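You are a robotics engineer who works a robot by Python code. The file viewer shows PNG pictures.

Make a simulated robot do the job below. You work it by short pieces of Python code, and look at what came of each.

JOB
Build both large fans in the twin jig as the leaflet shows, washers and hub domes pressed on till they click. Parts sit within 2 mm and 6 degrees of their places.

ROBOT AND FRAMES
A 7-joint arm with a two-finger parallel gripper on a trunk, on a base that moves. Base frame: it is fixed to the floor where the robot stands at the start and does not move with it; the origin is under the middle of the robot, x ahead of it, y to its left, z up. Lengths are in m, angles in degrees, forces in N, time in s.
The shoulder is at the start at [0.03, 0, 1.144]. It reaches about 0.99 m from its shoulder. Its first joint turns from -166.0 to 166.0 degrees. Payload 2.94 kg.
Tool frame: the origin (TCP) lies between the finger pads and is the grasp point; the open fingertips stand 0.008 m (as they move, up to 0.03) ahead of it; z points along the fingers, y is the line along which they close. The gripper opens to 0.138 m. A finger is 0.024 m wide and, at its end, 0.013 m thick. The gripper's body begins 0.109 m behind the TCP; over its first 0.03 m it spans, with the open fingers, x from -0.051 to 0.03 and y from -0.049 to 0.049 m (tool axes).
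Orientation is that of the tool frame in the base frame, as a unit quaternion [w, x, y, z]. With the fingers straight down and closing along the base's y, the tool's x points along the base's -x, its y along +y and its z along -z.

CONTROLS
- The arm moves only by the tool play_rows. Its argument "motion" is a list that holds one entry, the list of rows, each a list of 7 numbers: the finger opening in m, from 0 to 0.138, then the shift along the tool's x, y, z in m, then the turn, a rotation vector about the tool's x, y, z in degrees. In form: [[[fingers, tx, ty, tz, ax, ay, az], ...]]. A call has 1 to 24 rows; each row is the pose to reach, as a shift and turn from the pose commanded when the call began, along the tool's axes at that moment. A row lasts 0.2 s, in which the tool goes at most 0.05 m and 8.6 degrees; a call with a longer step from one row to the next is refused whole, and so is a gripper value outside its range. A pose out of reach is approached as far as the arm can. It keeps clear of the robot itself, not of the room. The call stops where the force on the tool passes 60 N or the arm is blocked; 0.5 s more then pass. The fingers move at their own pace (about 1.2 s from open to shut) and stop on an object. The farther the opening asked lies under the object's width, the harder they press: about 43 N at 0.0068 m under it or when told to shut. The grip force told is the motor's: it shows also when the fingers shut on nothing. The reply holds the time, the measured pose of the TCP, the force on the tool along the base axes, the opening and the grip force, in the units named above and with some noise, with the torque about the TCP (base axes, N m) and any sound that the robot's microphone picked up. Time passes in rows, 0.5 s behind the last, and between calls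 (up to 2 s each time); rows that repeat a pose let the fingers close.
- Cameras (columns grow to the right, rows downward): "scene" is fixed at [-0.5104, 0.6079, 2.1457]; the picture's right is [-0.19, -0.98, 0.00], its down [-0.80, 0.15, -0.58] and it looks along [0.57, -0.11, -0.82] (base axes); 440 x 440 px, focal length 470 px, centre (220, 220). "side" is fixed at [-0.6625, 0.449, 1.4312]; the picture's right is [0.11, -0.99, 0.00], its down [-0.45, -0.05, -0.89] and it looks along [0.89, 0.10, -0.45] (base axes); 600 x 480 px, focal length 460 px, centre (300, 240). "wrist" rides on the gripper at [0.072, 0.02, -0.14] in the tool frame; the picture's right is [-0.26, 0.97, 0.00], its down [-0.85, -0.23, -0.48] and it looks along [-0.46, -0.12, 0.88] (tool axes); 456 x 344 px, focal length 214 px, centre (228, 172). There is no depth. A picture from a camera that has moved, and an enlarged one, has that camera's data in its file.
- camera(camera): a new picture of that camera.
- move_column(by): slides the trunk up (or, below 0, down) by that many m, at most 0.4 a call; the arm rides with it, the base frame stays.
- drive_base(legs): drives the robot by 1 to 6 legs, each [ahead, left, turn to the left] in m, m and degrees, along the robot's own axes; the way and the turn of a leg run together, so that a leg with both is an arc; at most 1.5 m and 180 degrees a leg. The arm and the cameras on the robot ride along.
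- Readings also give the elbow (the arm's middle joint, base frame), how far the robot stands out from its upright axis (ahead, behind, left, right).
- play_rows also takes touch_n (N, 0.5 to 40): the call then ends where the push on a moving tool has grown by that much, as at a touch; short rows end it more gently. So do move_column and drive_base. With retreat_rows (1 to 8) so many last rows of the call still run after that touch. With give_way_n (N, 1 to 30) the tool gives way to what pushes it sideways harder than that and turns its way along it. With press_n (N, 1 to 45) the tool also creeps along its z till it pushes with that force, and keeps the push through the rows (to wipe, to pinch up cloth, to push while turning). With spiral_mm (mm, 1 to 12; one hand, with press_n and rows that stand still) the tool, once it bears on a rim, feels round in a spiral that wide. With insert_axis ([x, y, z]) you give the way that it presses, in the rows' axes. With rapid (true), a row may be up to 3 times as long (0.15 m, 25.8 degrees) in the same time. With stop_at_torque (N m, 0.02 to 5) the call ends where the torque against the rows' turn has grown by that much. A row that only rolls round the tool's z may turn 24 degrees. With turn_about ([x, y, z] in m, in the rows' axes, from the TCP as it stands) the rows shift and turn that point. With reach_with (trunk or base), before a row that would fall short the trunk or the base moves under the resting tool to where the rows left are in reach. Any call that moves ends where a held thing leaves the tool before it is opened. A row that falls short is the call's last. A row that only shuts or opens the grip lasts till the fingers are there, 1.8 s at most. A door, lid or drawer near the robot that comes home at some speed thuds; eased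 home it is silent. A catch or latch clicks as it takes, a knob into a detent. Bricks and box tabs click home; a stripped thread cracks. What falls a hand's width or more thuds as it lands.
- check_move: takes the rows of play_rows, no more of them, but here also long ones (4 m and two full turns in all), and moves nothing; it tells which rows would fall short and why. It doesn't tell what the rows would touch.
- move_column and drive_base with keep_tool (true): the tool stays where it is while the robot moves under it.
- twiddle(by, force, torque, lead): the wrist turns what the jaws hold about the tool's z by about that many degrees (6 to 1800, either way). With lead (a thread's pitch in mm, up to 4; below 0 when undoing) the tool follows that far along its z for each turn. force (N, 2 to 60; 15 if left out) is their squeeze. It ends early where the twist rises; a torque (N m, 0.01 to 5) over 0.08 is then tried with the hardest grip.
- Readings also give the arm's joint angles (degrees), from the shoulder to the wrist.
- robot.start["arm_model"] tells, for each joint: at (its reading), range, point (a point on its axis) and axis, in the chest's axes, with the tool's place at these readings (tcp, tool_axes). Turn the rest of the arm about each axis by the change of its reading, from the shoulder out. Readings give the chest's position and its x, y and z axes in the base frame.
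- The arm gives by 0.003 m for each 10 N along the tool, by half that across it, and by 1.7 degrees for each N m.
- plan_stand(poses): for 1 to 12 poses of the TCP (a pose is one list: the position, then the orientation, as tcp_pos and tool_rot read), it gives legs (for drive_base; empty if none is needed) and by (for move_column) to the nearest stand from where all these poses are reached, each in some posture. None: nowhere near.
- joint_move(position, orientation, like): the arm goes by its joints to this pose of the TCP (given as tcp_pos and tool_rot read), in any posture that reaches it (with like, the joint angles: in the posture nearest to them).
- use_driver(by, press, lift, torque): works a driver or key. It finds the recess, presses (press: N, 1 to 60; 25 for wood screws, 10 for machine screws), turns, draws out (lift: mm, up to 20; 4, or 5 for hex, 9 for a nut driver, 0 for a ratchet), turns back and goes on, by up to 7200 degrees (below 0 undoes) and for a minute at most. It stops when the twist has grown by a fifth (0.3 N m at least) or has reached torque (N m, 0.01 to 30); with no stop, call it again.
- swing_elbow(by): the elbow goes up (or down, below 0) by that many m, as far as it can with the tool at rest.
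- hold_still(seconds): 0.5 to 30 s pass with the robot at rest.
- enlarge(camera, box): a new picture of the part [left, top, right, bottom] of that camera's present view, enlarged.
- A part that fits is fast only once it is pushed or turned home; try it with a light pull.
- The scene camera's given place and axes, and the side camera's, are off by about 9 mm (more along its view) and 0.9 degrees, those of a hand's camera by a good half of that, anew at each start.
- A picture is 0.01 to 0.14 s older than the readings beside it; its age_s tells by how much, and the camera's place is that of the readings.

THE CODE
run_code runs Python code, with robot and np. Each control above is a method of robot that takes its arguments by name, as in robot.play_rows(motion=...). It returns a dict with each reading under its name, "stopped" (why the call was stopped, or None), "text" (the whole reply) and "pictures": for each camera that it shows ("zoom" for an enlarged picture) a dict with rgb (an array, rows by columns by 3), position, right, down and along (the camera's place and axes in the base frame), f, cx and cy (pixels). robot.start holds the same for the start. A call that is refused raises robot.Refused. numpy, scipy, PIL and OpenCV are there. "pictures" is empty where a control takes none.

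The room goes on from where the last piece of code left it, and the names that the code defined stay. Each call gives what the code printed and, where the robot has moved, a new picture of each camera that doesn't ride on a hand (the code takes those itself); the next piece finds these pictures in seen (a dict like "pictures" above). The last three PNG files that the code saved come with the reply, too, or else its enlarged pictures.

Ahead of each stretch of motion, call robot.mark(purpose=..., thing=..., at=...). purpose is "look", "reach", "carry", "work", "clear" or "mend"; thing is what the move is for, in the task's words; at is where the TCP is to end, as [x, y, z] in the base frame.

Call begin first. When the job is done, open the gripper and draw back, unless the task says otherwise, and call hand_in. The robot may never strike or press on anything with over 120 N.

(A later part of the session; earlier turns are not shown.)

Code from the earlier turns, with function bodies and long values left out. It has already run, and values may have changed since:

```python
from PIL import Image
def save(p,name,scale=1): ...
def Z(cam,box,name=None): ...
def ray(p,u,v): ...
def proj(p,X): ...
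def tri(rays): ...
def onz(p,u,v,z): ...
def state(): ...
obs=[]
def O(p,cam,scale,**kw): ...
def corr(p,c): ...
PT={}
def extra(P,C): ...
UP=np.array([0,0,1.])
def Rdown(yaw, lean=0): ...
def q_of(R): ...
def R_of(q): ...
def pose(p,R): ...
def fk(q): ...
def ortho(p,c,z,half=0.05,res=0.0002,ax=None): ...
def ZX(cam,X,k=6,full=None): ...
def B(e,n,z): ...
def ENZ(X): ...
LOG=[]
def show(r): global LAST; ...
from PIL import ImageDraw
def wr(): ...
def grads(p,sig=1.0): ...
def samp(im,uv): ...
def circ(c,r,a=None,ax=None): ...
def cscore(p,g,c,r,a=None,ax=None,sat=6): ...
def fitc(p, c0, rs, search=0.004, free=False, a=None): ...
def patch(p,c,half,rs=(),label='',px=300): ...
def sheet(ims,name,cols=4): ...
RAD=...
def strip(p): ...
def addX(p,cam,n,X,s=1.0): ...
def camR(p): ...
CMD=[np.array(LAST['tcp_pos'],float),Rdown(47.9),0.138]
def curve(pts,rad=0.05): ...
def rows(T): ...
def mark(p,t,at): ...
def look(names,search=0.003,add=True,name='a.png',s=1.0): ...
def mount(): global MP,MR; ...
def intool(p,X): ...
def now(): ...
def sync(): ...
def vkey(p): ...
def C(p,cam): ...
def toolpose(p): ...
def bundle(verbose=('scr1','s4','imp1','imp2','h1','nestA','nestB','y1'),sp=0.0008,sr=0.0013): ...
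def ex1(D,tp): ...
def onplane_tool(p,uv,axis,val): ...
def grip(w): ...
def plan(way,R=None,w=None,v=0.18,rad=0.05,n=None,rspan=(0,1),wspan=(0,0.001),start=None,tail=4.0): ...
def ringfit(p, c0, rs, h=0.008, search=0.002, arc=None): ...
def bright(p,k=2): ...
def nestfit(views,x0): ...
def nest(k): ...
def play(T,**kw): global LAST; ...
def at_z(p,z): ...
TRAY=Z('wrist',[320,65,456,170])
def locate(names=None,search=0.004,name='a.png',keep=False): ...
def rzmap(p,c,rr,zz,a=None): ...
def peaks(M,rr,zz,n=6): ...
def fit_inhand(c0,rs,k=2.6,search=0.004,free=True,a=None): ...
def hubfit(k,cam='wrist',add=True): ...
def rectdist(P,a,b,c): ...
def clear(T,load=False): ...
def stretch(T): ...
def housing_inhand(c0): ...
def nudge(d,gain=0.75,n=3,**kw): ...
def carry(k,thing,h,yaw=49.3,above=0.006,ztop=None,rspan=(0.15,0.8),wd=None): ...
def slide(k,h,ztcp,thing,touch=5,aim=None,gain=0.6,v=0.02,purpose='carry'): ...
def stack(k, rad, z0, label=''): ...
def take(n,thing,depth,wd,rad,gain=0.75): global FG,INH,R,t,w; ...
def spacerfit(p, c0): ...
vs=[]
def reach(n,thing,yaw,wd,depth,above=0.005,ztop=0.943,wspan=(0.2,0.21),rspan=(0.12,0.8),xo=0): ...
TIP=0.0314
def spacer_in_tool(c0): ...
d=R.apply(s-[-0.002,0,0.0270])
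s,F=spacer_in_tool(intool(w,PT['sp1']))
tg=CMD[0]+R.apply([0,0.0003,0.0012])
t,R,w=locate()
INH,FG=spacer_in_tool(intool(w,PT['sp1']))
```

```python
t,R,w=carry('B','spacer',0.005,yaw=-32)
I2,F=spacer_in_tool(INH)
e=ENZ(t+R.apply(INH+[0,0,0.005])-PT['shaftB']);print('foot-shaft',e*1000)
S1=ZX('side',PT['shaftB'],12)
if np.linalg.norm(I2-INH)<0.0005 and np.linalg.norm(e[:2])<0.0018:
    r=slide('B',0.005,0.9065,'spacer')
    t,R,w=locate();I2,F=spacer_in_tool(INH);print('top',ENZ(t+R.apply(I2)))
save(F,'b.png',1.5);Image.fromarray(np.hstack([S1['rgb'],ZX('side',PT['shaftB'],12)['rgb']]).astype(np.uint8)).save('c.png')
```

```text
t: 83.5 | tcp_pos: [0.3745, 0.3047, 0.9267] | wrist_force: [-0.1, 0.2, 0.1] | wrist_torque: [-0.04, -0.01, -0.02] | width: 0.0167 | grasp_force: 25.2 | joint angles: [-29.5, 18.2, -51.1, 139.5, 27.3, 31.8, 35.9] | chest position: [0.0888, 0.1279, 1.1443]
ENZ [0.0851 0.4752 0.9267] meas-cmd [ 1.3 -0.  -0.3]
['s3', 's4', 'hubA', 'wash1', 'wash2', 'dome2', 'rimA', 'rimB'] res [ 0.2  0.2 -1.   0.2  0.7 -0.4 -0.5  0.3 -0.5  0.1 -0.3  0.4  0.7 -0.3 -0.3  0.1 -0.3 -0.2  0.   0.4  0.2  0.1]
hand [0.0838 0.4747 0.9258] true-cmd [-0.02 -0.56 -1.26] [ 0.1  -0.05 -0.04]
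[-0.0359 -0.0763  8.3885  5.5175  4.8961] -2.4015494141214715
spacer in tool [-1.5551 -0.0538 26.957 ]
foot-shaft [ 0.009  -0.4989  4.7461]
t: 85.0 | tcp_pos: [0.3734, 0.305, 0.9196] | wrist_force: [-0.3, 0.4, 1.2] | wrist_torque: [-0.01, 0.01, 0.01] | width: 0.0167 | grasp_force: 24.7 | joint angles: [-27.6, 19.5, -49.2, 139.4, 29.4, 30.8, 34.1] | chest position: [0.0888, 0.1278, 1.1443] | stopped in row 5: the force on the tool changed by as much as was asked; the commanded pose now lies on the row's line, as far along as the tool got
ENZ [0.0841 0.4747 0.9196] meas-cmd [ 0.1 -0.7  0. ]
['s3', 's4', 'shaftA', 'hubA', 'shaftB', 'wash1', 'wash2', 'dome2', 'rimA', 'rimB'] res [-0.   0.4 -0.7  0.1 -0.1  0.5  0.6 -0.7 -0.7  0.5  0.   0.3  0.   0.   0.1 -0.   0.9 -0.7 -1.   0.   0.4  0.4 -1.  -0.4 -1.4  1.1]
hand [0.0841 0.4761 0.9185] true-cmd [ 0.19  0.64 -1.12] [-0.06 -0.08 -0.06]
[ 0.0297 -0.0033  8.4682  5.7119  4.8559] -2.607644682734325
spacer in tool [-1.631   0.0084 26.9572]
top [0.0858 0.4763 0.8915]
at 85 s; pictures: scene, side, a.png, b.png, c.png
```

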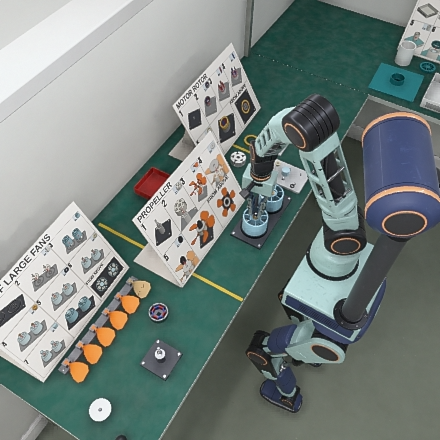

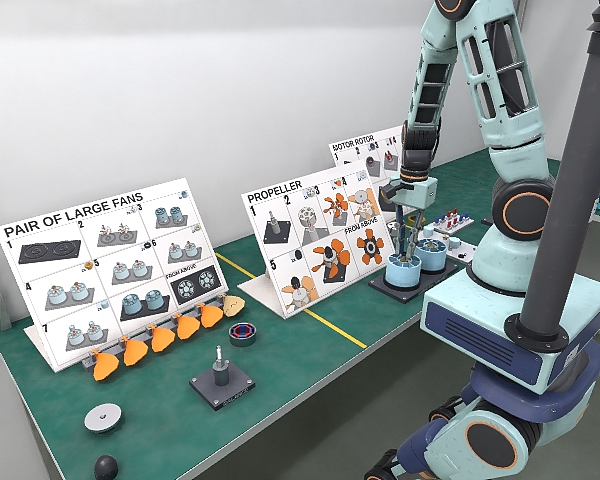

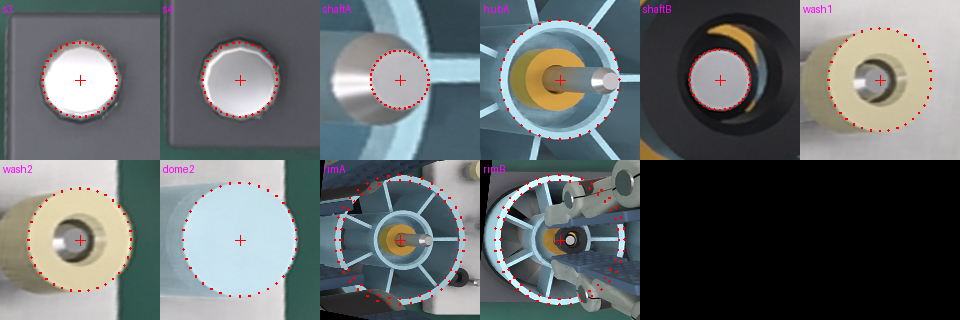

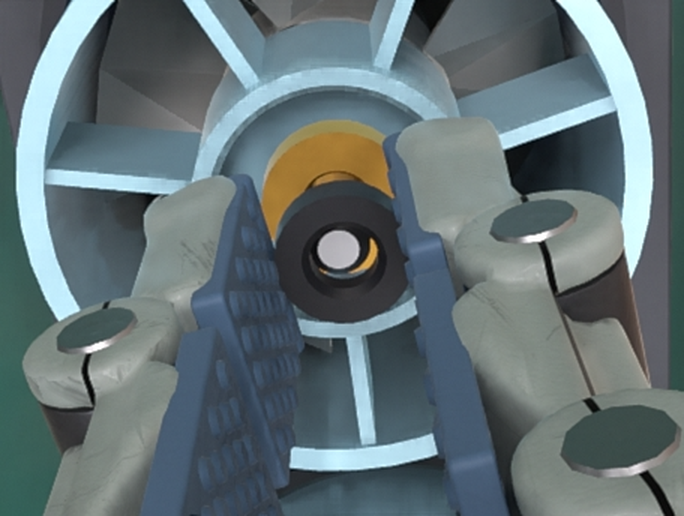

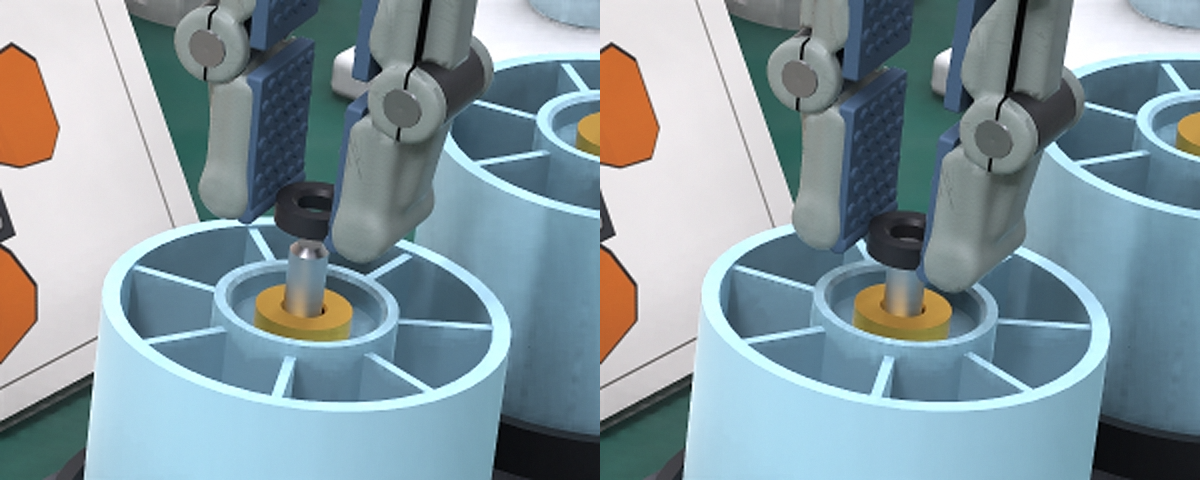

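```python
tg=CMD[0]+B(-0.0003,-0.0006,0);a=tg-UP*0.0004;tg[2]=0.9065
mark('carry','spacer',tg)
T=[(a,CMD[1],CMD[2])];T+=plan([tg],v=0.015,tail=3,start=T[0])
r=play(T,touch_n=10)
t,R,w=locate();I2,F=spacer_in_tool(INH);print('top',ENZ(t+R.apply(I2)))
save(F,'b.png',1.5);save(ZX('side',PT['shaftB'],12),'c.png')
```

```text
t: 86.5 | tcp_pos: [0.3747, 0.305, 0.9194] | wrist_force: [-0.4, -0.6, 0.0] | wrist_torque: [-0.04, 0.0, 0.01] | width: 0.0167 | grasp_force: 25.2 | joint angles: [-27.5, 19.5, -49.0, 139.6, 29.5, 30.7, 34.1] | chest position: [0.0889, 0.1279, 1.1443] | stopped in row 5: the force on the tool changed by as much as was asked; the commanded pose now lies on the row's line, as far along as the tool got
ENZ [0.0851 0.4756 0.9194] meas-cmd [1.4 0.8 0. ]
['s3', 's4', 'shaftA', 'hubA', 'shaftB', 'wash1', 'wash2', 'dome2', 'rimA', 'rimB'] res [-0.1  0.4 -0.7  0.1  0.3  0.4  0.9 -0.8 -0.8  0.5 -0.   0.3 -0.1  0.  -0.1  0.2  1.1 -0.7 -1.1  0.4 -0.2  0.4 -0.9  0.2  0.8  1.1]
hand [0.0838 0.4757 0.9179] true-cmd [ 0.15  0.86 -1.51] [ 0.04 -0.05 -0.04]
[ 0.0458 -0.012   8.4665  5.6665  5.0739] -2.479051667807083
spacer in tool [-1.6456 -0.0026 26.9572]
top [0.0855 0.476  0.8909]
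at 87 s; pictures: scene, side, a.png, b.png, c.png
```

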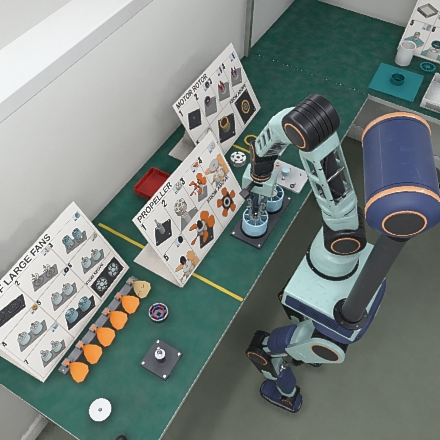

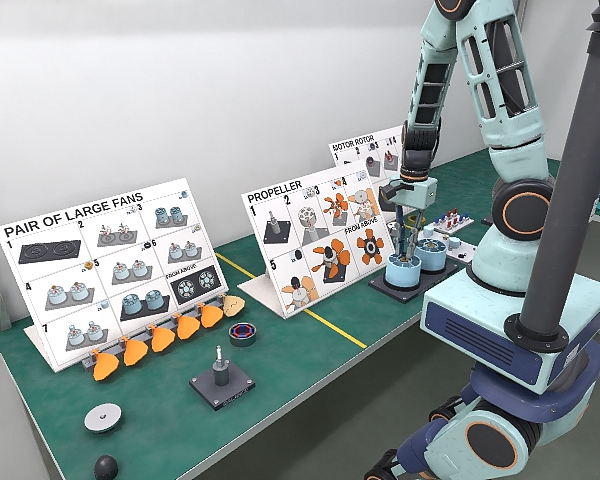

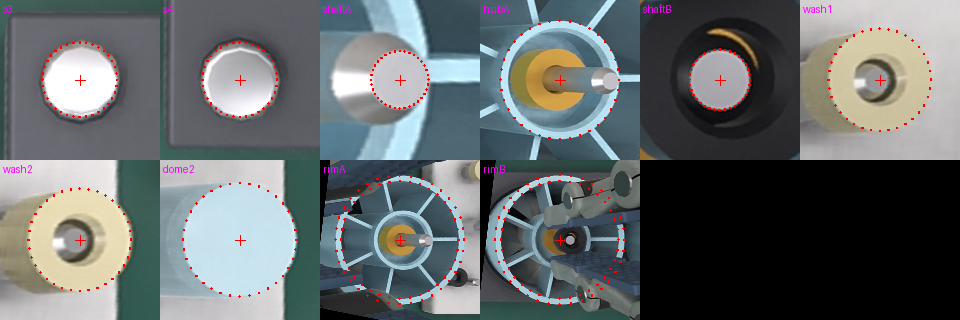

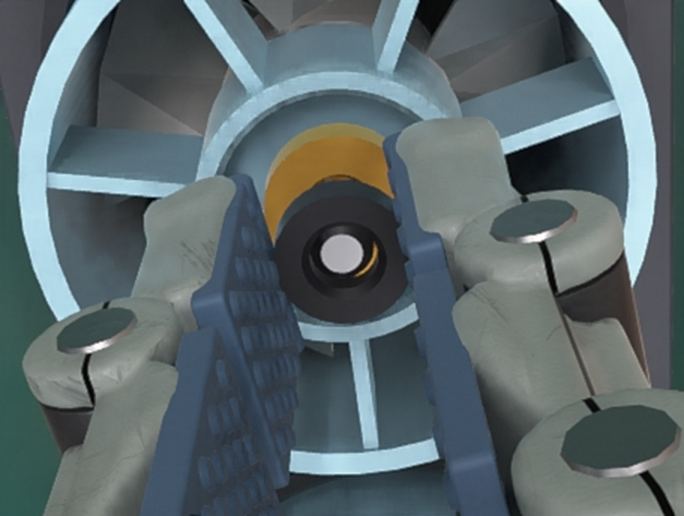

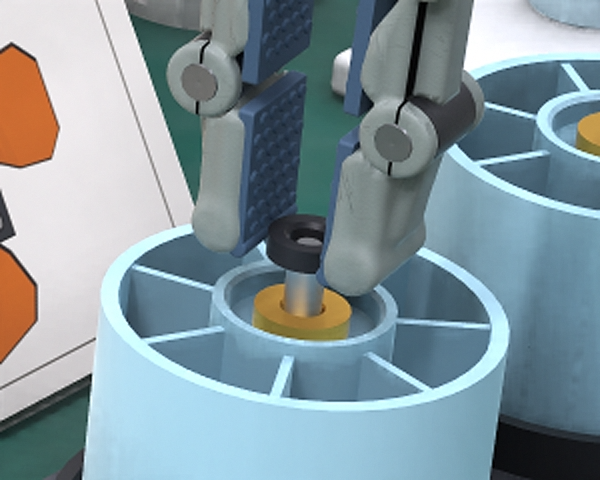

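```python
X=t+R.apply(I2);p0=ZX('wrist',X,12);p=C(p0,'wrist')
g=np.clip((np.asarray(p0['rgb']).astype(float)/255)**0.5*330,0,255).astype(np.uint8);Image.fromarray(g).resize((912,688),Image.LANCZOS).save('a.png')
p6=C(ZX('wrist',X,6),'wrist');s,rs,sc=fitc(p6,PT['shaftB'],[0.0025],0.002,True);print('shaft-spacer',ENZ(s-X)*1000,rs)
pg=C(FG,'wrist');tt,RR=toolpose(FG);Xg=tt+RR.apply(INH)
rr=np.arange(0.003,0.009,0.00005);zz=np.arange(-0.006,0.001,0.0001)
print(np.array(peaks(rzmap(pg,Xg,rr,zz),rr,zz,8)))
ps=ZX('side',X,20);g=np.clip((np.asarray(ps['rgb']).astype(float)/255)**0.7*280,0,255).astype(np.uint8);Image.fromarray(g).save('b.png')
print(LOG[-1]['text'])
```

```text
shaft-spacer [-0.1692 -0.1926 -1.8624] [(np.float64(0.002581896945593627), 0)]
[[ 4.2  -1.    2.43]
 [ 3.7  -2.7   1.91]
 [ 4.5  -1.9   1.69]
 [ 4.9   0.9   1.6 ]
 [ 5.2   0.    1.57]
 [ 3.9  -3.4   1.53]
 [ 8.5   0.    1.48]
 [ 3.   -1.    1.12]]
t: 86.5
tcp_pos: [0.3747, 0.305, 0.9194]
tool_rot: [0.001, 0.277, 0.961, 0.0]
wrist_force: [-0.4, -0.6, 0.0]
wrist_torque: [-0.04, 0.0, 0.01]
width: 0.0167
grasp_force: 25.2
joint angles: [-27.5, 19.5, -49.0, 139.6, 29.5, 30.7, 34.1]
elbow: [0.1735, 0.2812, 1.4721]
joints allow a turn about the tool's z of: [170.0, -300.0]
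trunk travel left (down, up): [-0.365, 0.088]
robot x, y, heading: [0.0842, 0.1292, 48.0]
stands out: [0.376, 0.283, 0.283, 0.283]
chest position: [0.0889, 0.1279, 1.1443]
chest axes: [[0.6721, 0.7405, -0.0002], [-0.7405, 0.6721, 0.0], [0.0002, 0.0002, 1.0]]
stopped in row 5: the force on the tool changed by as much as was asked; the commanded pose now lies on the row's line, as far along as the tool got
at 87 s; pictures: a.png, b.png
```

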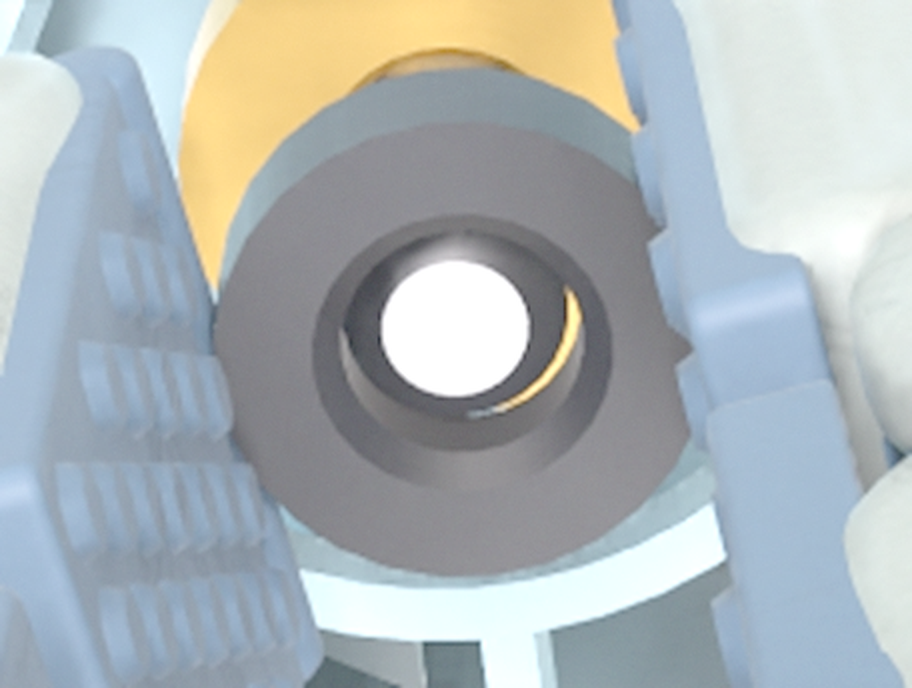

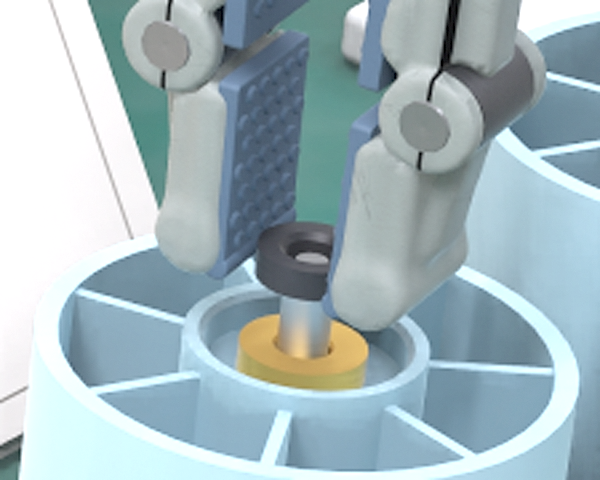

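```python
tg=CMD[0]+B(-0.00015,-0.00045,0)
mark('carry','spacer',tg)
r=play([(tg,CMD[1],CMD[2])])
t,R,w=locate()
def closeup(name='b.png'):
    X=t+R.apply(INH);p0=ZX('wrist',X,12)
    g=np.clip((np.asarray(p0['rgb']).astype(float)/255)**0.5*300,0,255).astype(np.uint8);Image.fromarray(g).resize((912,688),Image.LANCZOS).save(name);print('top',ENZ(X))
closeup()
```

```text
t: 86.9 | tcp_pos: [0.3723, 0.3047, 0.918] | wrist_force: [0.3, 0.3, 0.3] | wrist_torque: [0.0, -0.05, -0.01] | width: 0.0167 | grasp_force: 25.2 | joint angles: [-27.7, 19.4, -49.0, 139.7, 29.4, 30.5, 34.3] | chest position: [0.0888, 0.1278, 1.1443]
ENZ [0.0834 0.4738 0.918 ] meas-cmd [-0.1 -0.6 -1.4]
['s3', 's4', 'shaftA', 'hubA', 'shaftB', 'wash1', 'wash2', 'dome2', 'rimA', 'rimB'] res [ 0.7 -0.2 -0.7 -0.2  0.1  0.5  0.6 -0.8  0.9  1.7 -0.4  0.4 -0.6  0.2 -0.5  0.4  0.6 -0.7 -1.4 -0.1 -0.  -0.6  0.4 -0.4  0.5  0.2]
hand [0.0832 0.4751 0.9178] true-cmd [-0.34  0.76 -1.6 ] [ 0.06 -0.1  -0.03]
top [0.0848 0.4754 0.8908]
at 87 s; pictures: scene, side, a.png, b.png
```

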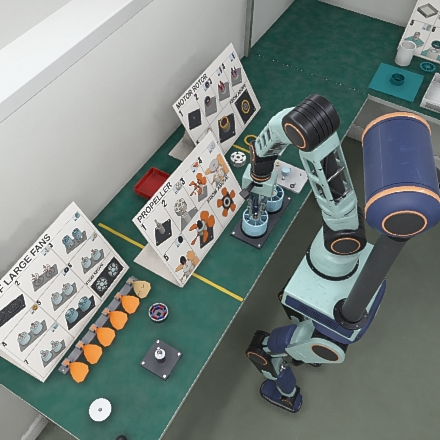

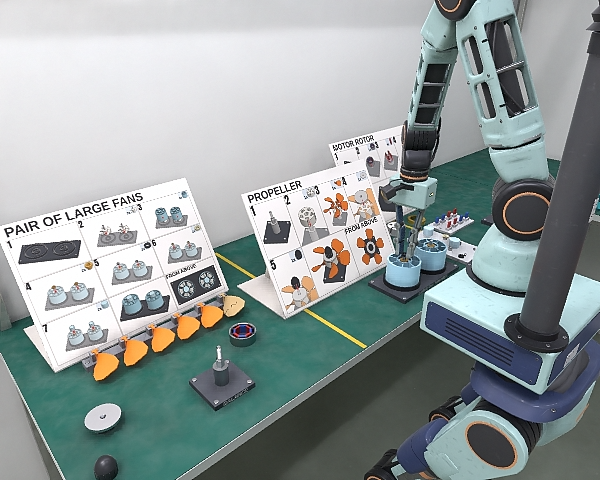

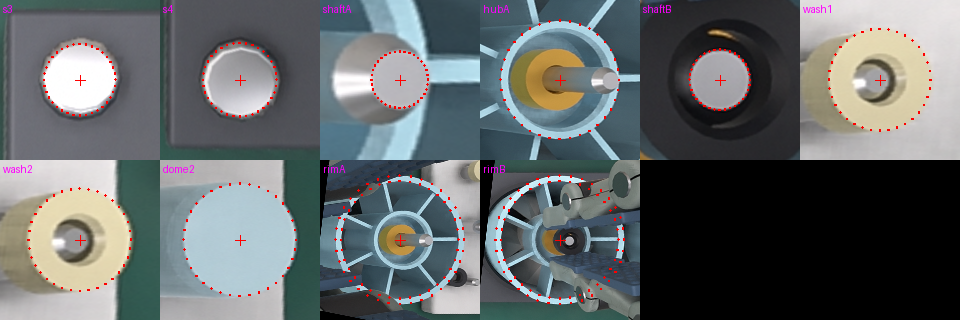

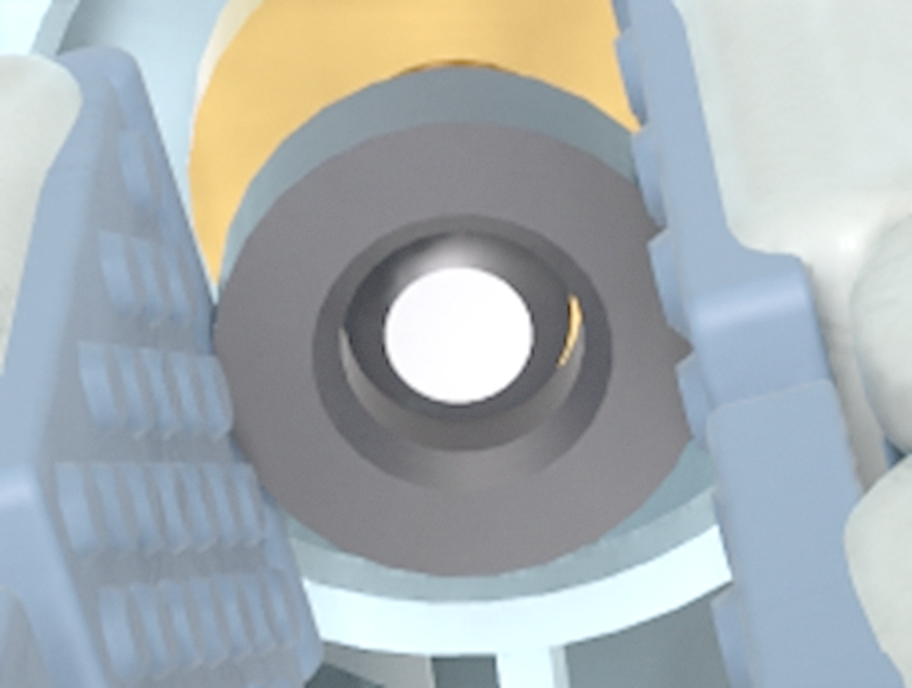

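```python
X=t+R.apply(INH);p0=ZX('side',X,16);p=C(p0,'side')
def overlay(p,items,name,k=2,gam=0.7):
    g=np.clip((np.asarray(p['rgb']).astype(float)/255)**gam*270,0,255).astype(np.uint8);im=Image.fromarray(g);im=im.resize((im.width*k,im.height*k),Image.LANCZOS);d=ImageDraw.Draw(im)
    for c,r,col in items:
        for u,v in proj(p,circ(c,r,np.linspace(0,2*np.pi,40)))*k: d.ellipse([u-1.2,v-1.2,u+1.2,v+1.2],fill=col)
    im.save(name)
overlay(p,[(X,0.0085,'red'),(X,0.0052,'red'),(X-UP*0.005,0.0085,'red'),(at_z(X,0.8891),0.0025,'lime'),(PT['hubB'],0.019,'blue'),(PT['hubB']-UP*0.001,0.01,'blue')],'a.png')
p=C(S1,'side');overlay(p,[(PT['shaftB'],0.0025,'lime'),(PT['shaftB']-UP*0.0015,0.004,'red'),(PT['hubB'],0.019,'blue'),(PT['hubB']-UP*0.001,0.01,'blue')],'b.png')
```

```text
at 87 s; pictures: a.png, b.png
```

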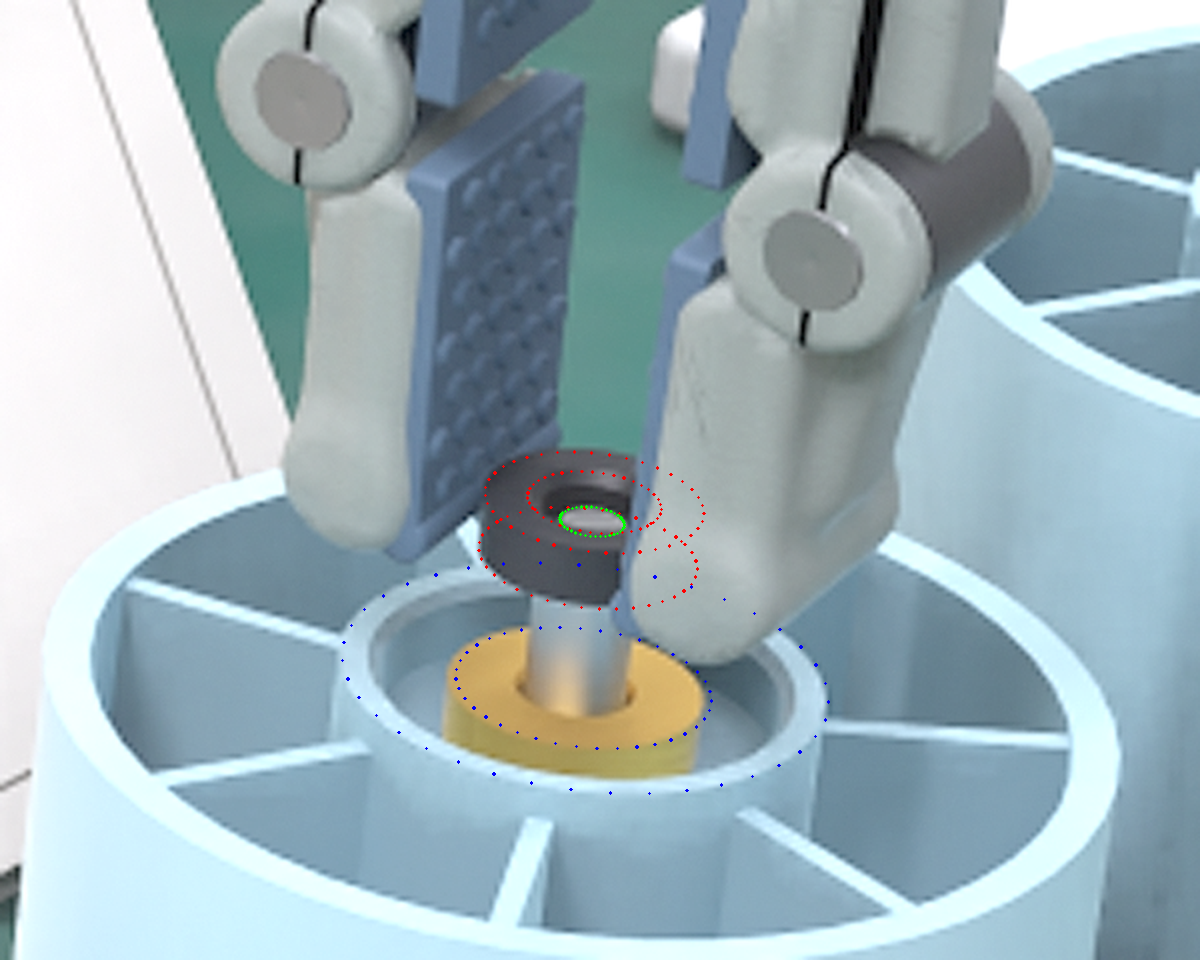

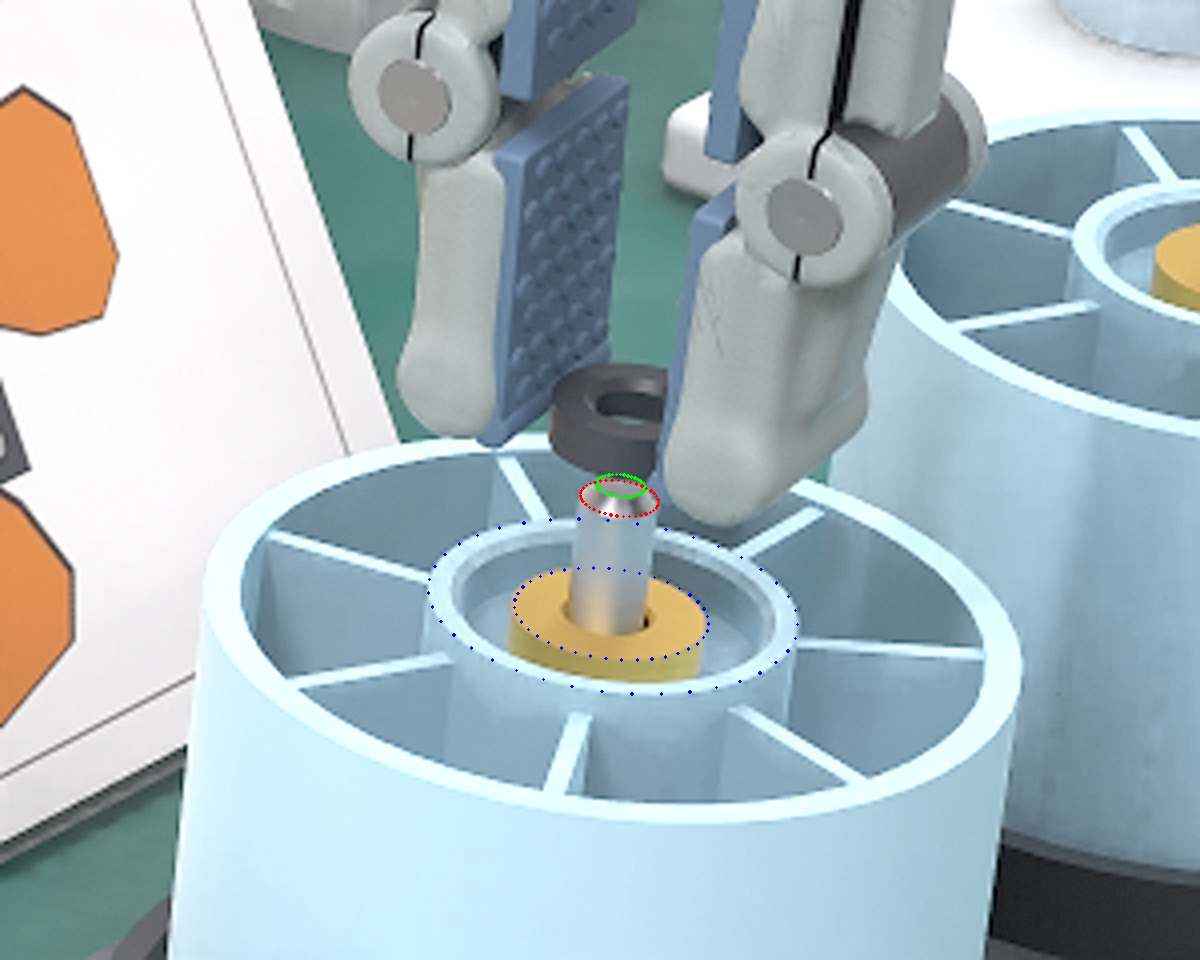

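```python
tg=CMD[0]+B(0.0002,0,-0.006)
mark('work','spacer',tg)
T=plan([tg],w=0.009,v=0.01,tail=2)
r=play(T,touch_n=24)
t,R,w=locate();I2,F=spacer_in_tool(INH);closeup()
save(ZX('side',PT['shaftB'],12),'c.png')
```

```text
t: 88.4 | tcp_pos: [0.3727, 0.3036, 0.9138] | wrist_force: [-0.5, 0.2, -0.1] | wrist_torque: [0.01, 0.02, 0.0] | width: 0.0167 | grasp_force: 43.0 | joint angles: [-26.2, 20.2, -47.7, 139.9, 30.9, 29.7, 32.7] | chest position: [0.0888, 0.1278, 1.1444]
ENZ [0.0844 0.4732 0.9138] meas-cmd [ 0.7 -1.2  0.4]
['s3', 's4', 'shaftA', 'hubA', 'shaftB', 'wash1', 'wash2', 'dome2', 'rimA', 'rimB'] res [-0.3  0.4 -0.8  0.1 -0.1  0.5  0.6 -0.7  1.7 -0.6 -0.1  0.6 -0.3  0.4 -0.3  0.5  0.7 -0.8 -1.5  0.3 -0.6  0.  -0.1  0.7 -1.1 -0.2]
hand [0.084  0.4746 0.9125] true-cmd [ 0.33  0.19 -0.94] [ 0.03 -0.08 -0.04]
[0.0019 0.0109 8.4686 6.0857 4.9516] -2.15534403520609
spacer in tool [-1.6056  0.0267 26.9571]
top [0.0857 0.4748 0.8855]
at 89 s; pictures: scene, side, a.png, b.png, c.png
```

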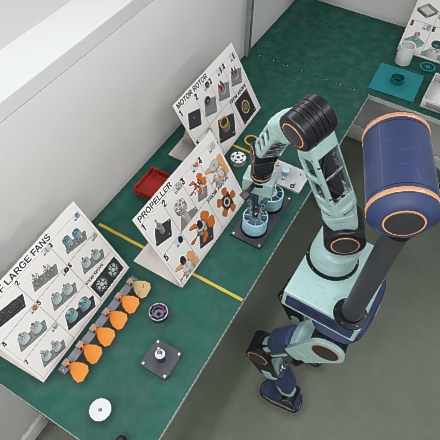

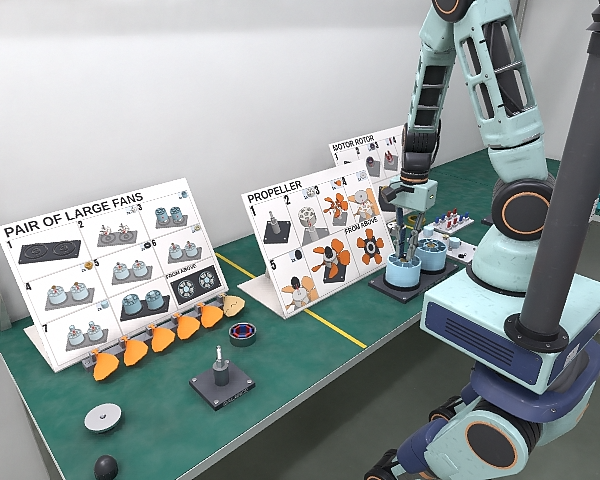

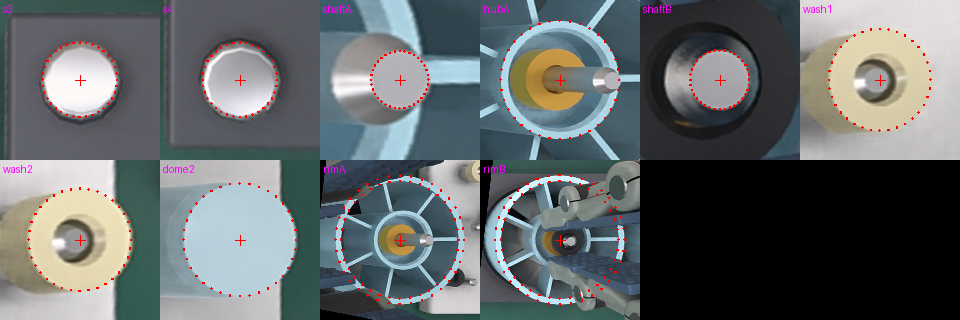

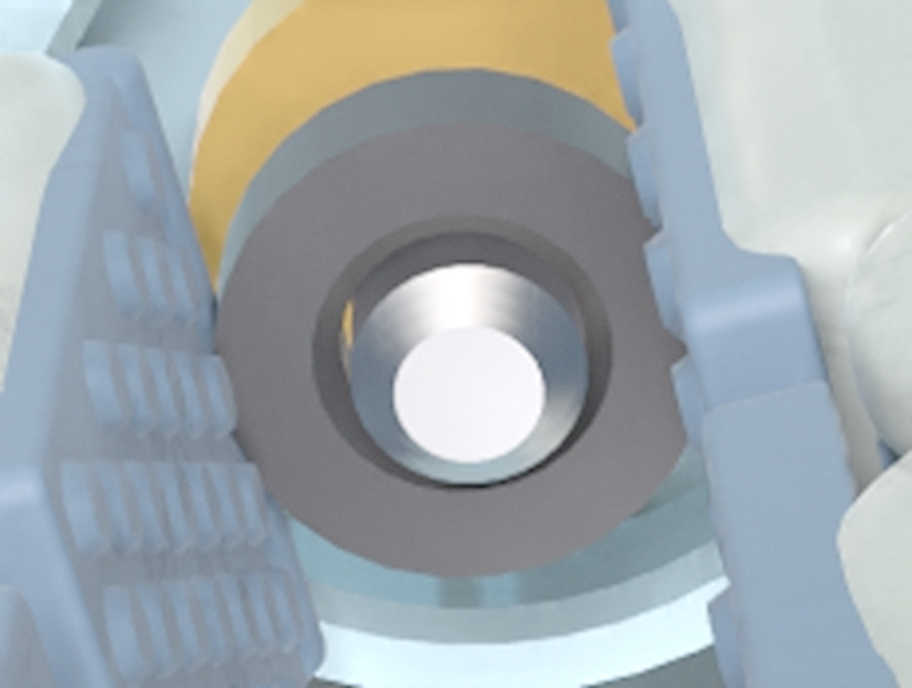

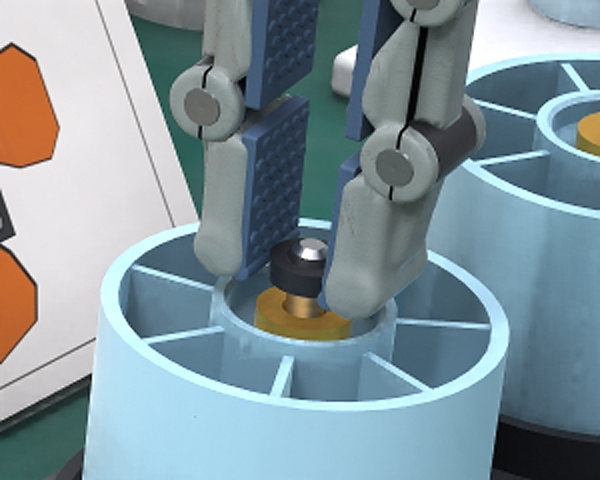

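```python
tg=CMD[0]+B(0,0.0003,0);tg[2]=0.9066
mark('carry','spacer',tg)
r=play(plan([tg],v=0.015,tail=3),touch_n=10)
t,R,w=locate();I2,F=spacer_in_tool(INH);closeup()
save(ZX('side',PT['shaftB'],12),'c.png')
```

```text
t: 89.5 | tcp_pos: [0.3723, 0.3047, 0.907] | wrist_force: [-0.3, 0.5, 1.9] | wrist_torque: [0.02, 0.01, 0.0] | width: 0.0167 | grasp_force: 42.7 | joint angles: [-24.6, 21.4, -45.9, 139.9, 32.9, 28.7, 31.1] | chest position: [0.0887, 0.1278, 1.1444]
ENZ [0.0834 0.4738 0.907 ] meas-cmd [-0.3 -0.9  0.4]
['s3', 's4', 'shaftA', 'hubA', 'shaftB', 'wash1', 'wash2', 'dome2', 'rimA', 'rimB'] res [ 0.   0.2 -0.5 -0.   0.1  0.3  0.8 -0.9  1.1 -0.  -0.6  0.6 -1.   0.5 -0.7  0.7  1.1 -0.8 -1.   0.  -0.6 -0.4  0.7  1.4 -0.7  0.1]
hand [0.0838 0.4751 0.9057] true-cmd [ 0.07  0.43 -0.91] [ 0.07 -0.06 -0.01]
[-0.9598  0.283   9.2493  4.0492  0.1151] -2.114919847780675
spacer in tool [-0.6962  0.4413 26.9565]
top [0.0854 0.4754 0.8787]
at 90 s; pictures: scene, side, a.png, b.png, c.png
```

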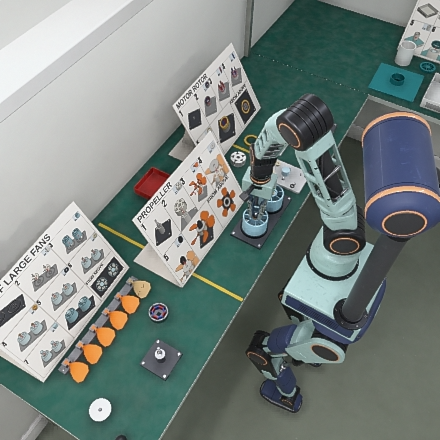

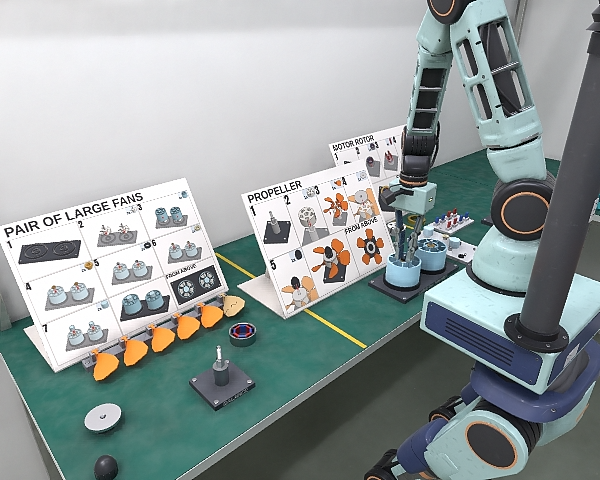

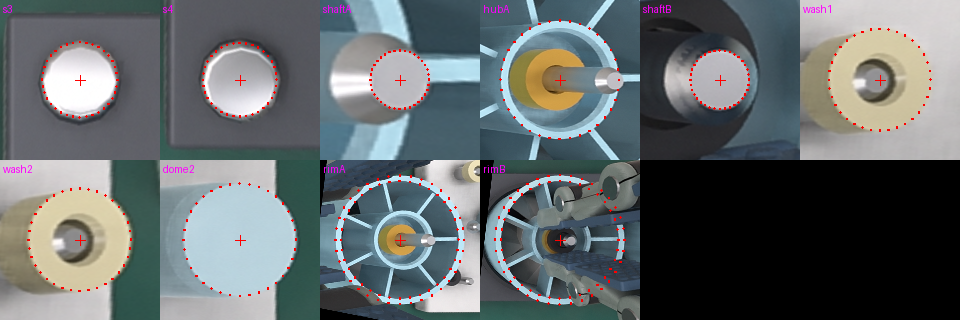

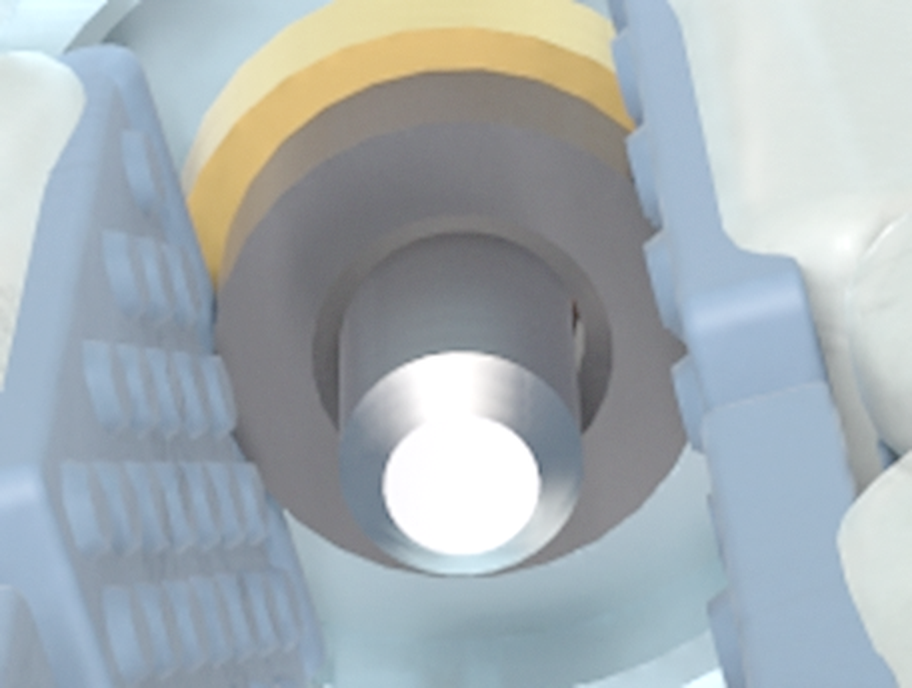

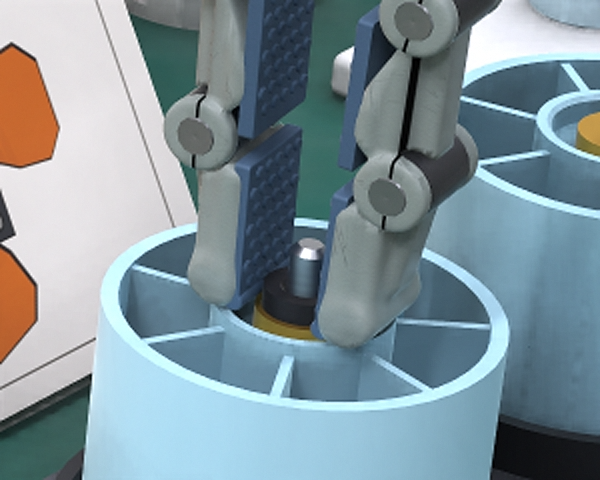

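```python
mark('clear','spacer',CMD[0]);r=grip(0.026)
t,R,w=locate(keep=True)
t,R,w=reach('sp2','spacer',-50,0.026,0.0044,above=0.005,ztop=0.945,xo=-0.002)
s,F=spacer_in_tool(intool(w,PT['sp2']));save(F,'b.png',1.5)
save(ZX('side',PT['shaftB'],12),'c.png')
```

```text
t: 90.2 | tcp_pos: [0.3732, 0.3045, 0.9086] | wrist_force: [0.3, -0.3, 3.5] | mean force: [0.03, 0.43, 1.68] | wrist_torque: [-0.02, 0.06, -0.02] | width: 0.0257 | grasp_force: 0.0 | joint angles: [-24.7, 21.3, -46.0, 139.9, 32.7, 28.8, 31.2] | chest position: [0.0886, 0.1278, 1.1444]
ENZ [0.0842 0.4742 0.9086] meas-cmd [ 0.5 -0.4  2. ]
['s3', 's4', 'shaftA', 'hubA', 'shaftB', 'hubB', 'wash1', 'wash2', 'dome2', 'rimA', 'rimB'] res [-0.8  0.4 -1.3  0.4 -0.2  0.5  0.1 -0.7  0.1  0.4  1.4 -0.6 -0.7  0.4 -0.7  0.4 -0.7  0.6  0.2 -0.4  0.6 -0.3 -0.7 -1.3  1.2  0.4 -0.1  0.4]
hand [0.0837 0.4753 0.9062] true-cmd [ 0.03  0.63 -0.38] [ 0.1  -0.07 -0.07]
t: 93.2 | tcp_pos: [0.5271, 0.1249, 0.8461] | wrist_force: [-0.1, -0.3, -0.7] | wrist_torque: [0.01, 0.01, -0.01] | width: 0.0257 | grasp_force: 0.1 | joint angles: [19.3, 42.6, -38.4, 119.0, 47.4, 34.8, 6.6] | chest position: [0.0888, 0.1278, 1.1446]
ENZ [0.318  0.4385 0.8461] meas-cmd [ 1.1 -1.6  0.3]
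['scr1', 'scr2', 'wash1', 'wash2', 'dome1'] res [-0.6  1.3 -0.5  0.4 -0.1 -0.2  0.  -0.1  0.5 -0.7  0.   0.3 -1.2 -0.8 -1.7 -0. ]
hand [0.317  0.4393 0.8443] true-cmd [ 0.08 -0.86 -1.47] [ 0.1  -0.08 -0.19]
sp2 in tool [-1.7448  0.7796 30.5372]
[0.056  0.1269 8.4241 5.7054 5.0894] -3.500103016613353
spacer in tool [-1.7792  0.914  30.5375]
at 93 s; pictures: scene, side, a.png, b.png, c.png
```

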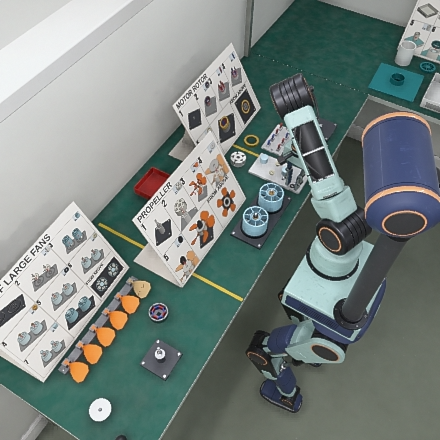

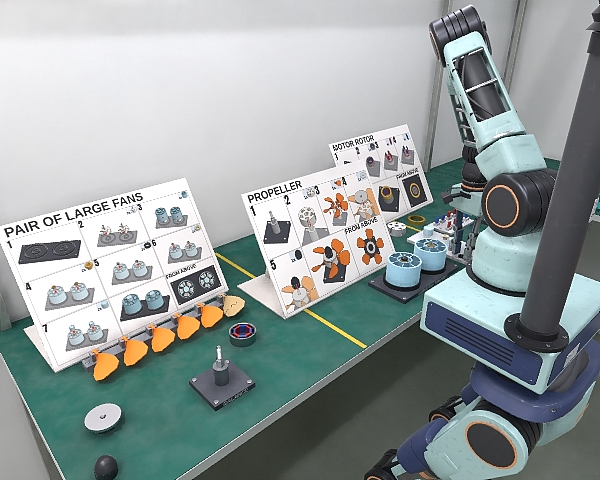

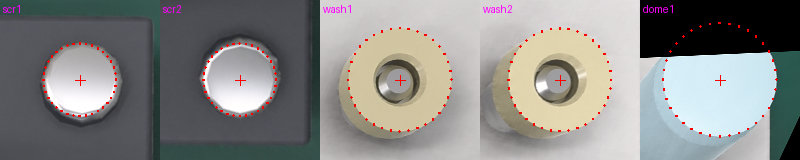

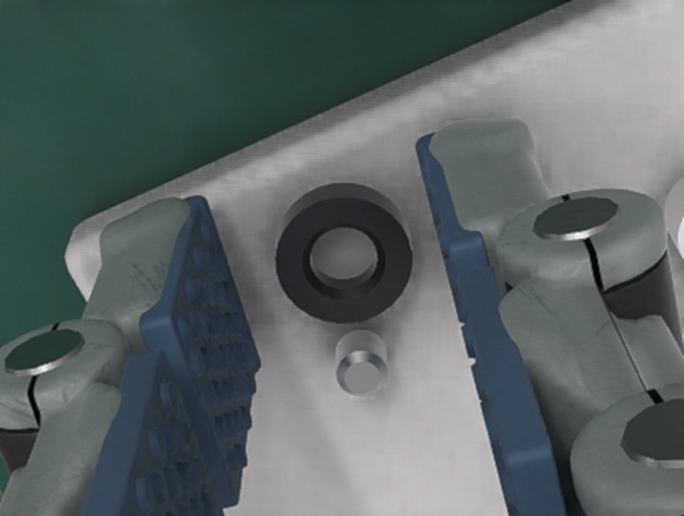

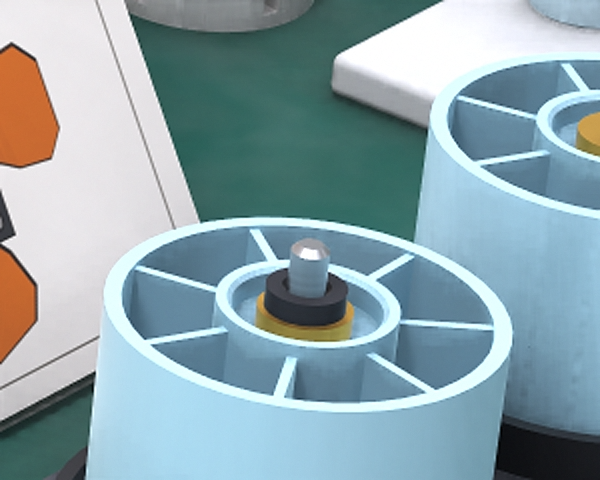

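```python
d=R.apply(s-[-0.0018,0,0.0270]);tg=CMD[0]+d*[0.7,0.7,0];tg[2]=0.8408
mark('reach','spacer',tg)
T=plan([tg],n=3,tail=3);T+=[(T[-1][0],T[-1][1],0.0105)]
r=play(T)
t,R,w=locate();INH,FG=spacer_in_tool(intool(w,PT['sp2']));save(FG,'b.png',1.5)
```

```text
t: 94.7 | tcp_pos: [0.5278, 0.1273, 0.8401] | wrist_force: [-0.1, 0.3, 0.2] | wrist_torque: [0.01, -0.03, 0.01] | width: 0.0172 | grasp_force: 32.9 | joint angles: [19.6, 43.3, -37.7, 118.7, 47.9, 34.4, 6.6] | chest position: [0.0888, 0.1277, 1.1446]
ENZ [0.317  0.4408 0.8401] meas-cmd [-0.  -0.  -0.7]
['scr1', 'scr2', 'wash1', 'wash2', 'dome2'] res [ 0.2  0.4 -0.6  0.5 -0.   0.  -0.  -0.3  0.5 -0.3  0.1  0.2 -0.4  1.9 -0.5  0.2]
hand [0.3168 0.4406 0.8398] true-cmd [-0.22 -0.16 -1.  ] [-0.07 -0.   -0.2 ]
[-0.0274  0.4116  8.4502  4.5348  5.094 ] -2.5670798192319086
spacer in tool [-2.1004 -0.0164 25.9927]
at 95 s; pictures: scene, side, a.png, b.png
```

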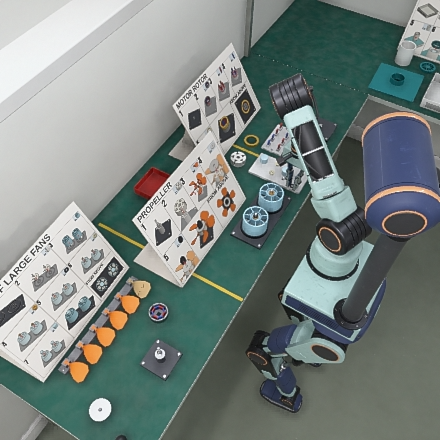

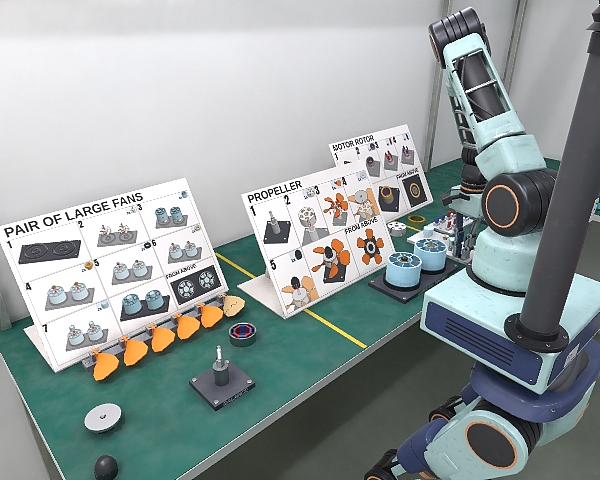

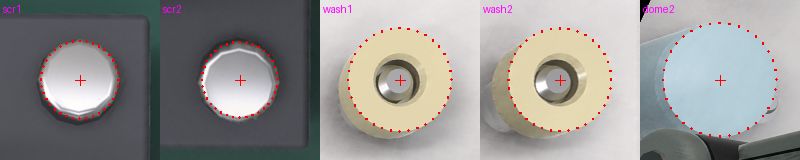

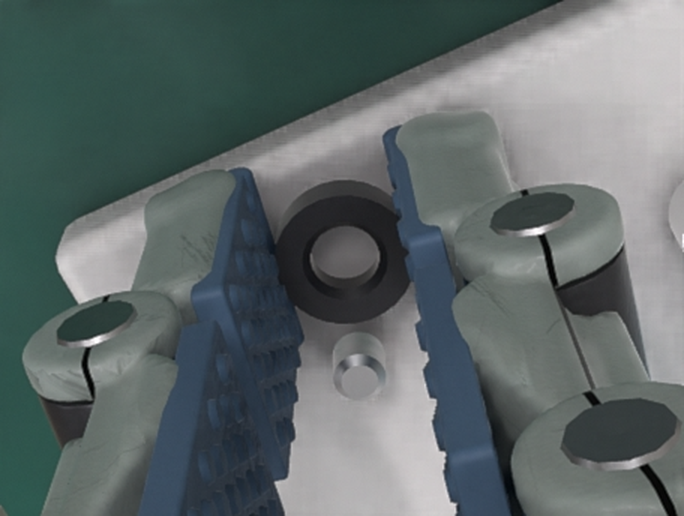

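```python
t,R,w=carry('A','spacer',0.005,yaw=-35,above=0.004)
I2,F=spacer_in_tool(INH)
e=ENZ(t+R.apply(INH+[0,0,0.005])-PT['shaftA']);print('foot-shaft',e*1000)
closeup()
X=t+R.apply(INH);p=C(ZX('side',PT['shaftA'],16),'side')
overlay(p,[(X,0.0085,'red'),(X-UP*0.005,0.0085,'red'),(PT['shaftA'],0.0025,'lime'),(PT['shaftA']-UP*0.0015,0.004,'lime'),(PT['hubA'],0.019,'blue')],'c.png')
```

```text
t: 97.2 | tcp_pos: [0.4636, 0.2256, 0.922] | wrist_force: [-0.6, -0.3, -0.6] | wrist_torque: [0.0, 0.05, -0.01] | width: 0.0172 | grasp_force: 32.5 | joint angles: [-5.2, 26.0, -46.9, 129.3, 32.5, 36.8, 17.4] | chest position: [0.0888, 0.1277, 1.144]
ENZ [0.2042 0.4734 0.922 ] meas-cmd [ 1.6 -1.3 -2.1]
['scr1', 'dome1', 'dome2', 'rimA'] res [-0.7  0.7 -0.3  0.2 -0.   0.4  0.8 -1.  -0.2 -0.1  0.4  0.8 -0.6 -0.3]
hand [0.2035 0.474  0.9222] true-cmd [ 0.82 -0.71 -1.86] [ 0.1   0.14 -0.23]
[-0.025   0.0432  8.4176  4.9537  4.972 ] -2.3730803996330314
spacer in tool [-2.0797  0.029  25.9928]
foot-shaft [ 0.7434 -0.6645  2.1347]
top [0.2055 0.4743 0.8962]
at 97 s; pictures: scene, side, a.png, b.png, c.png
```

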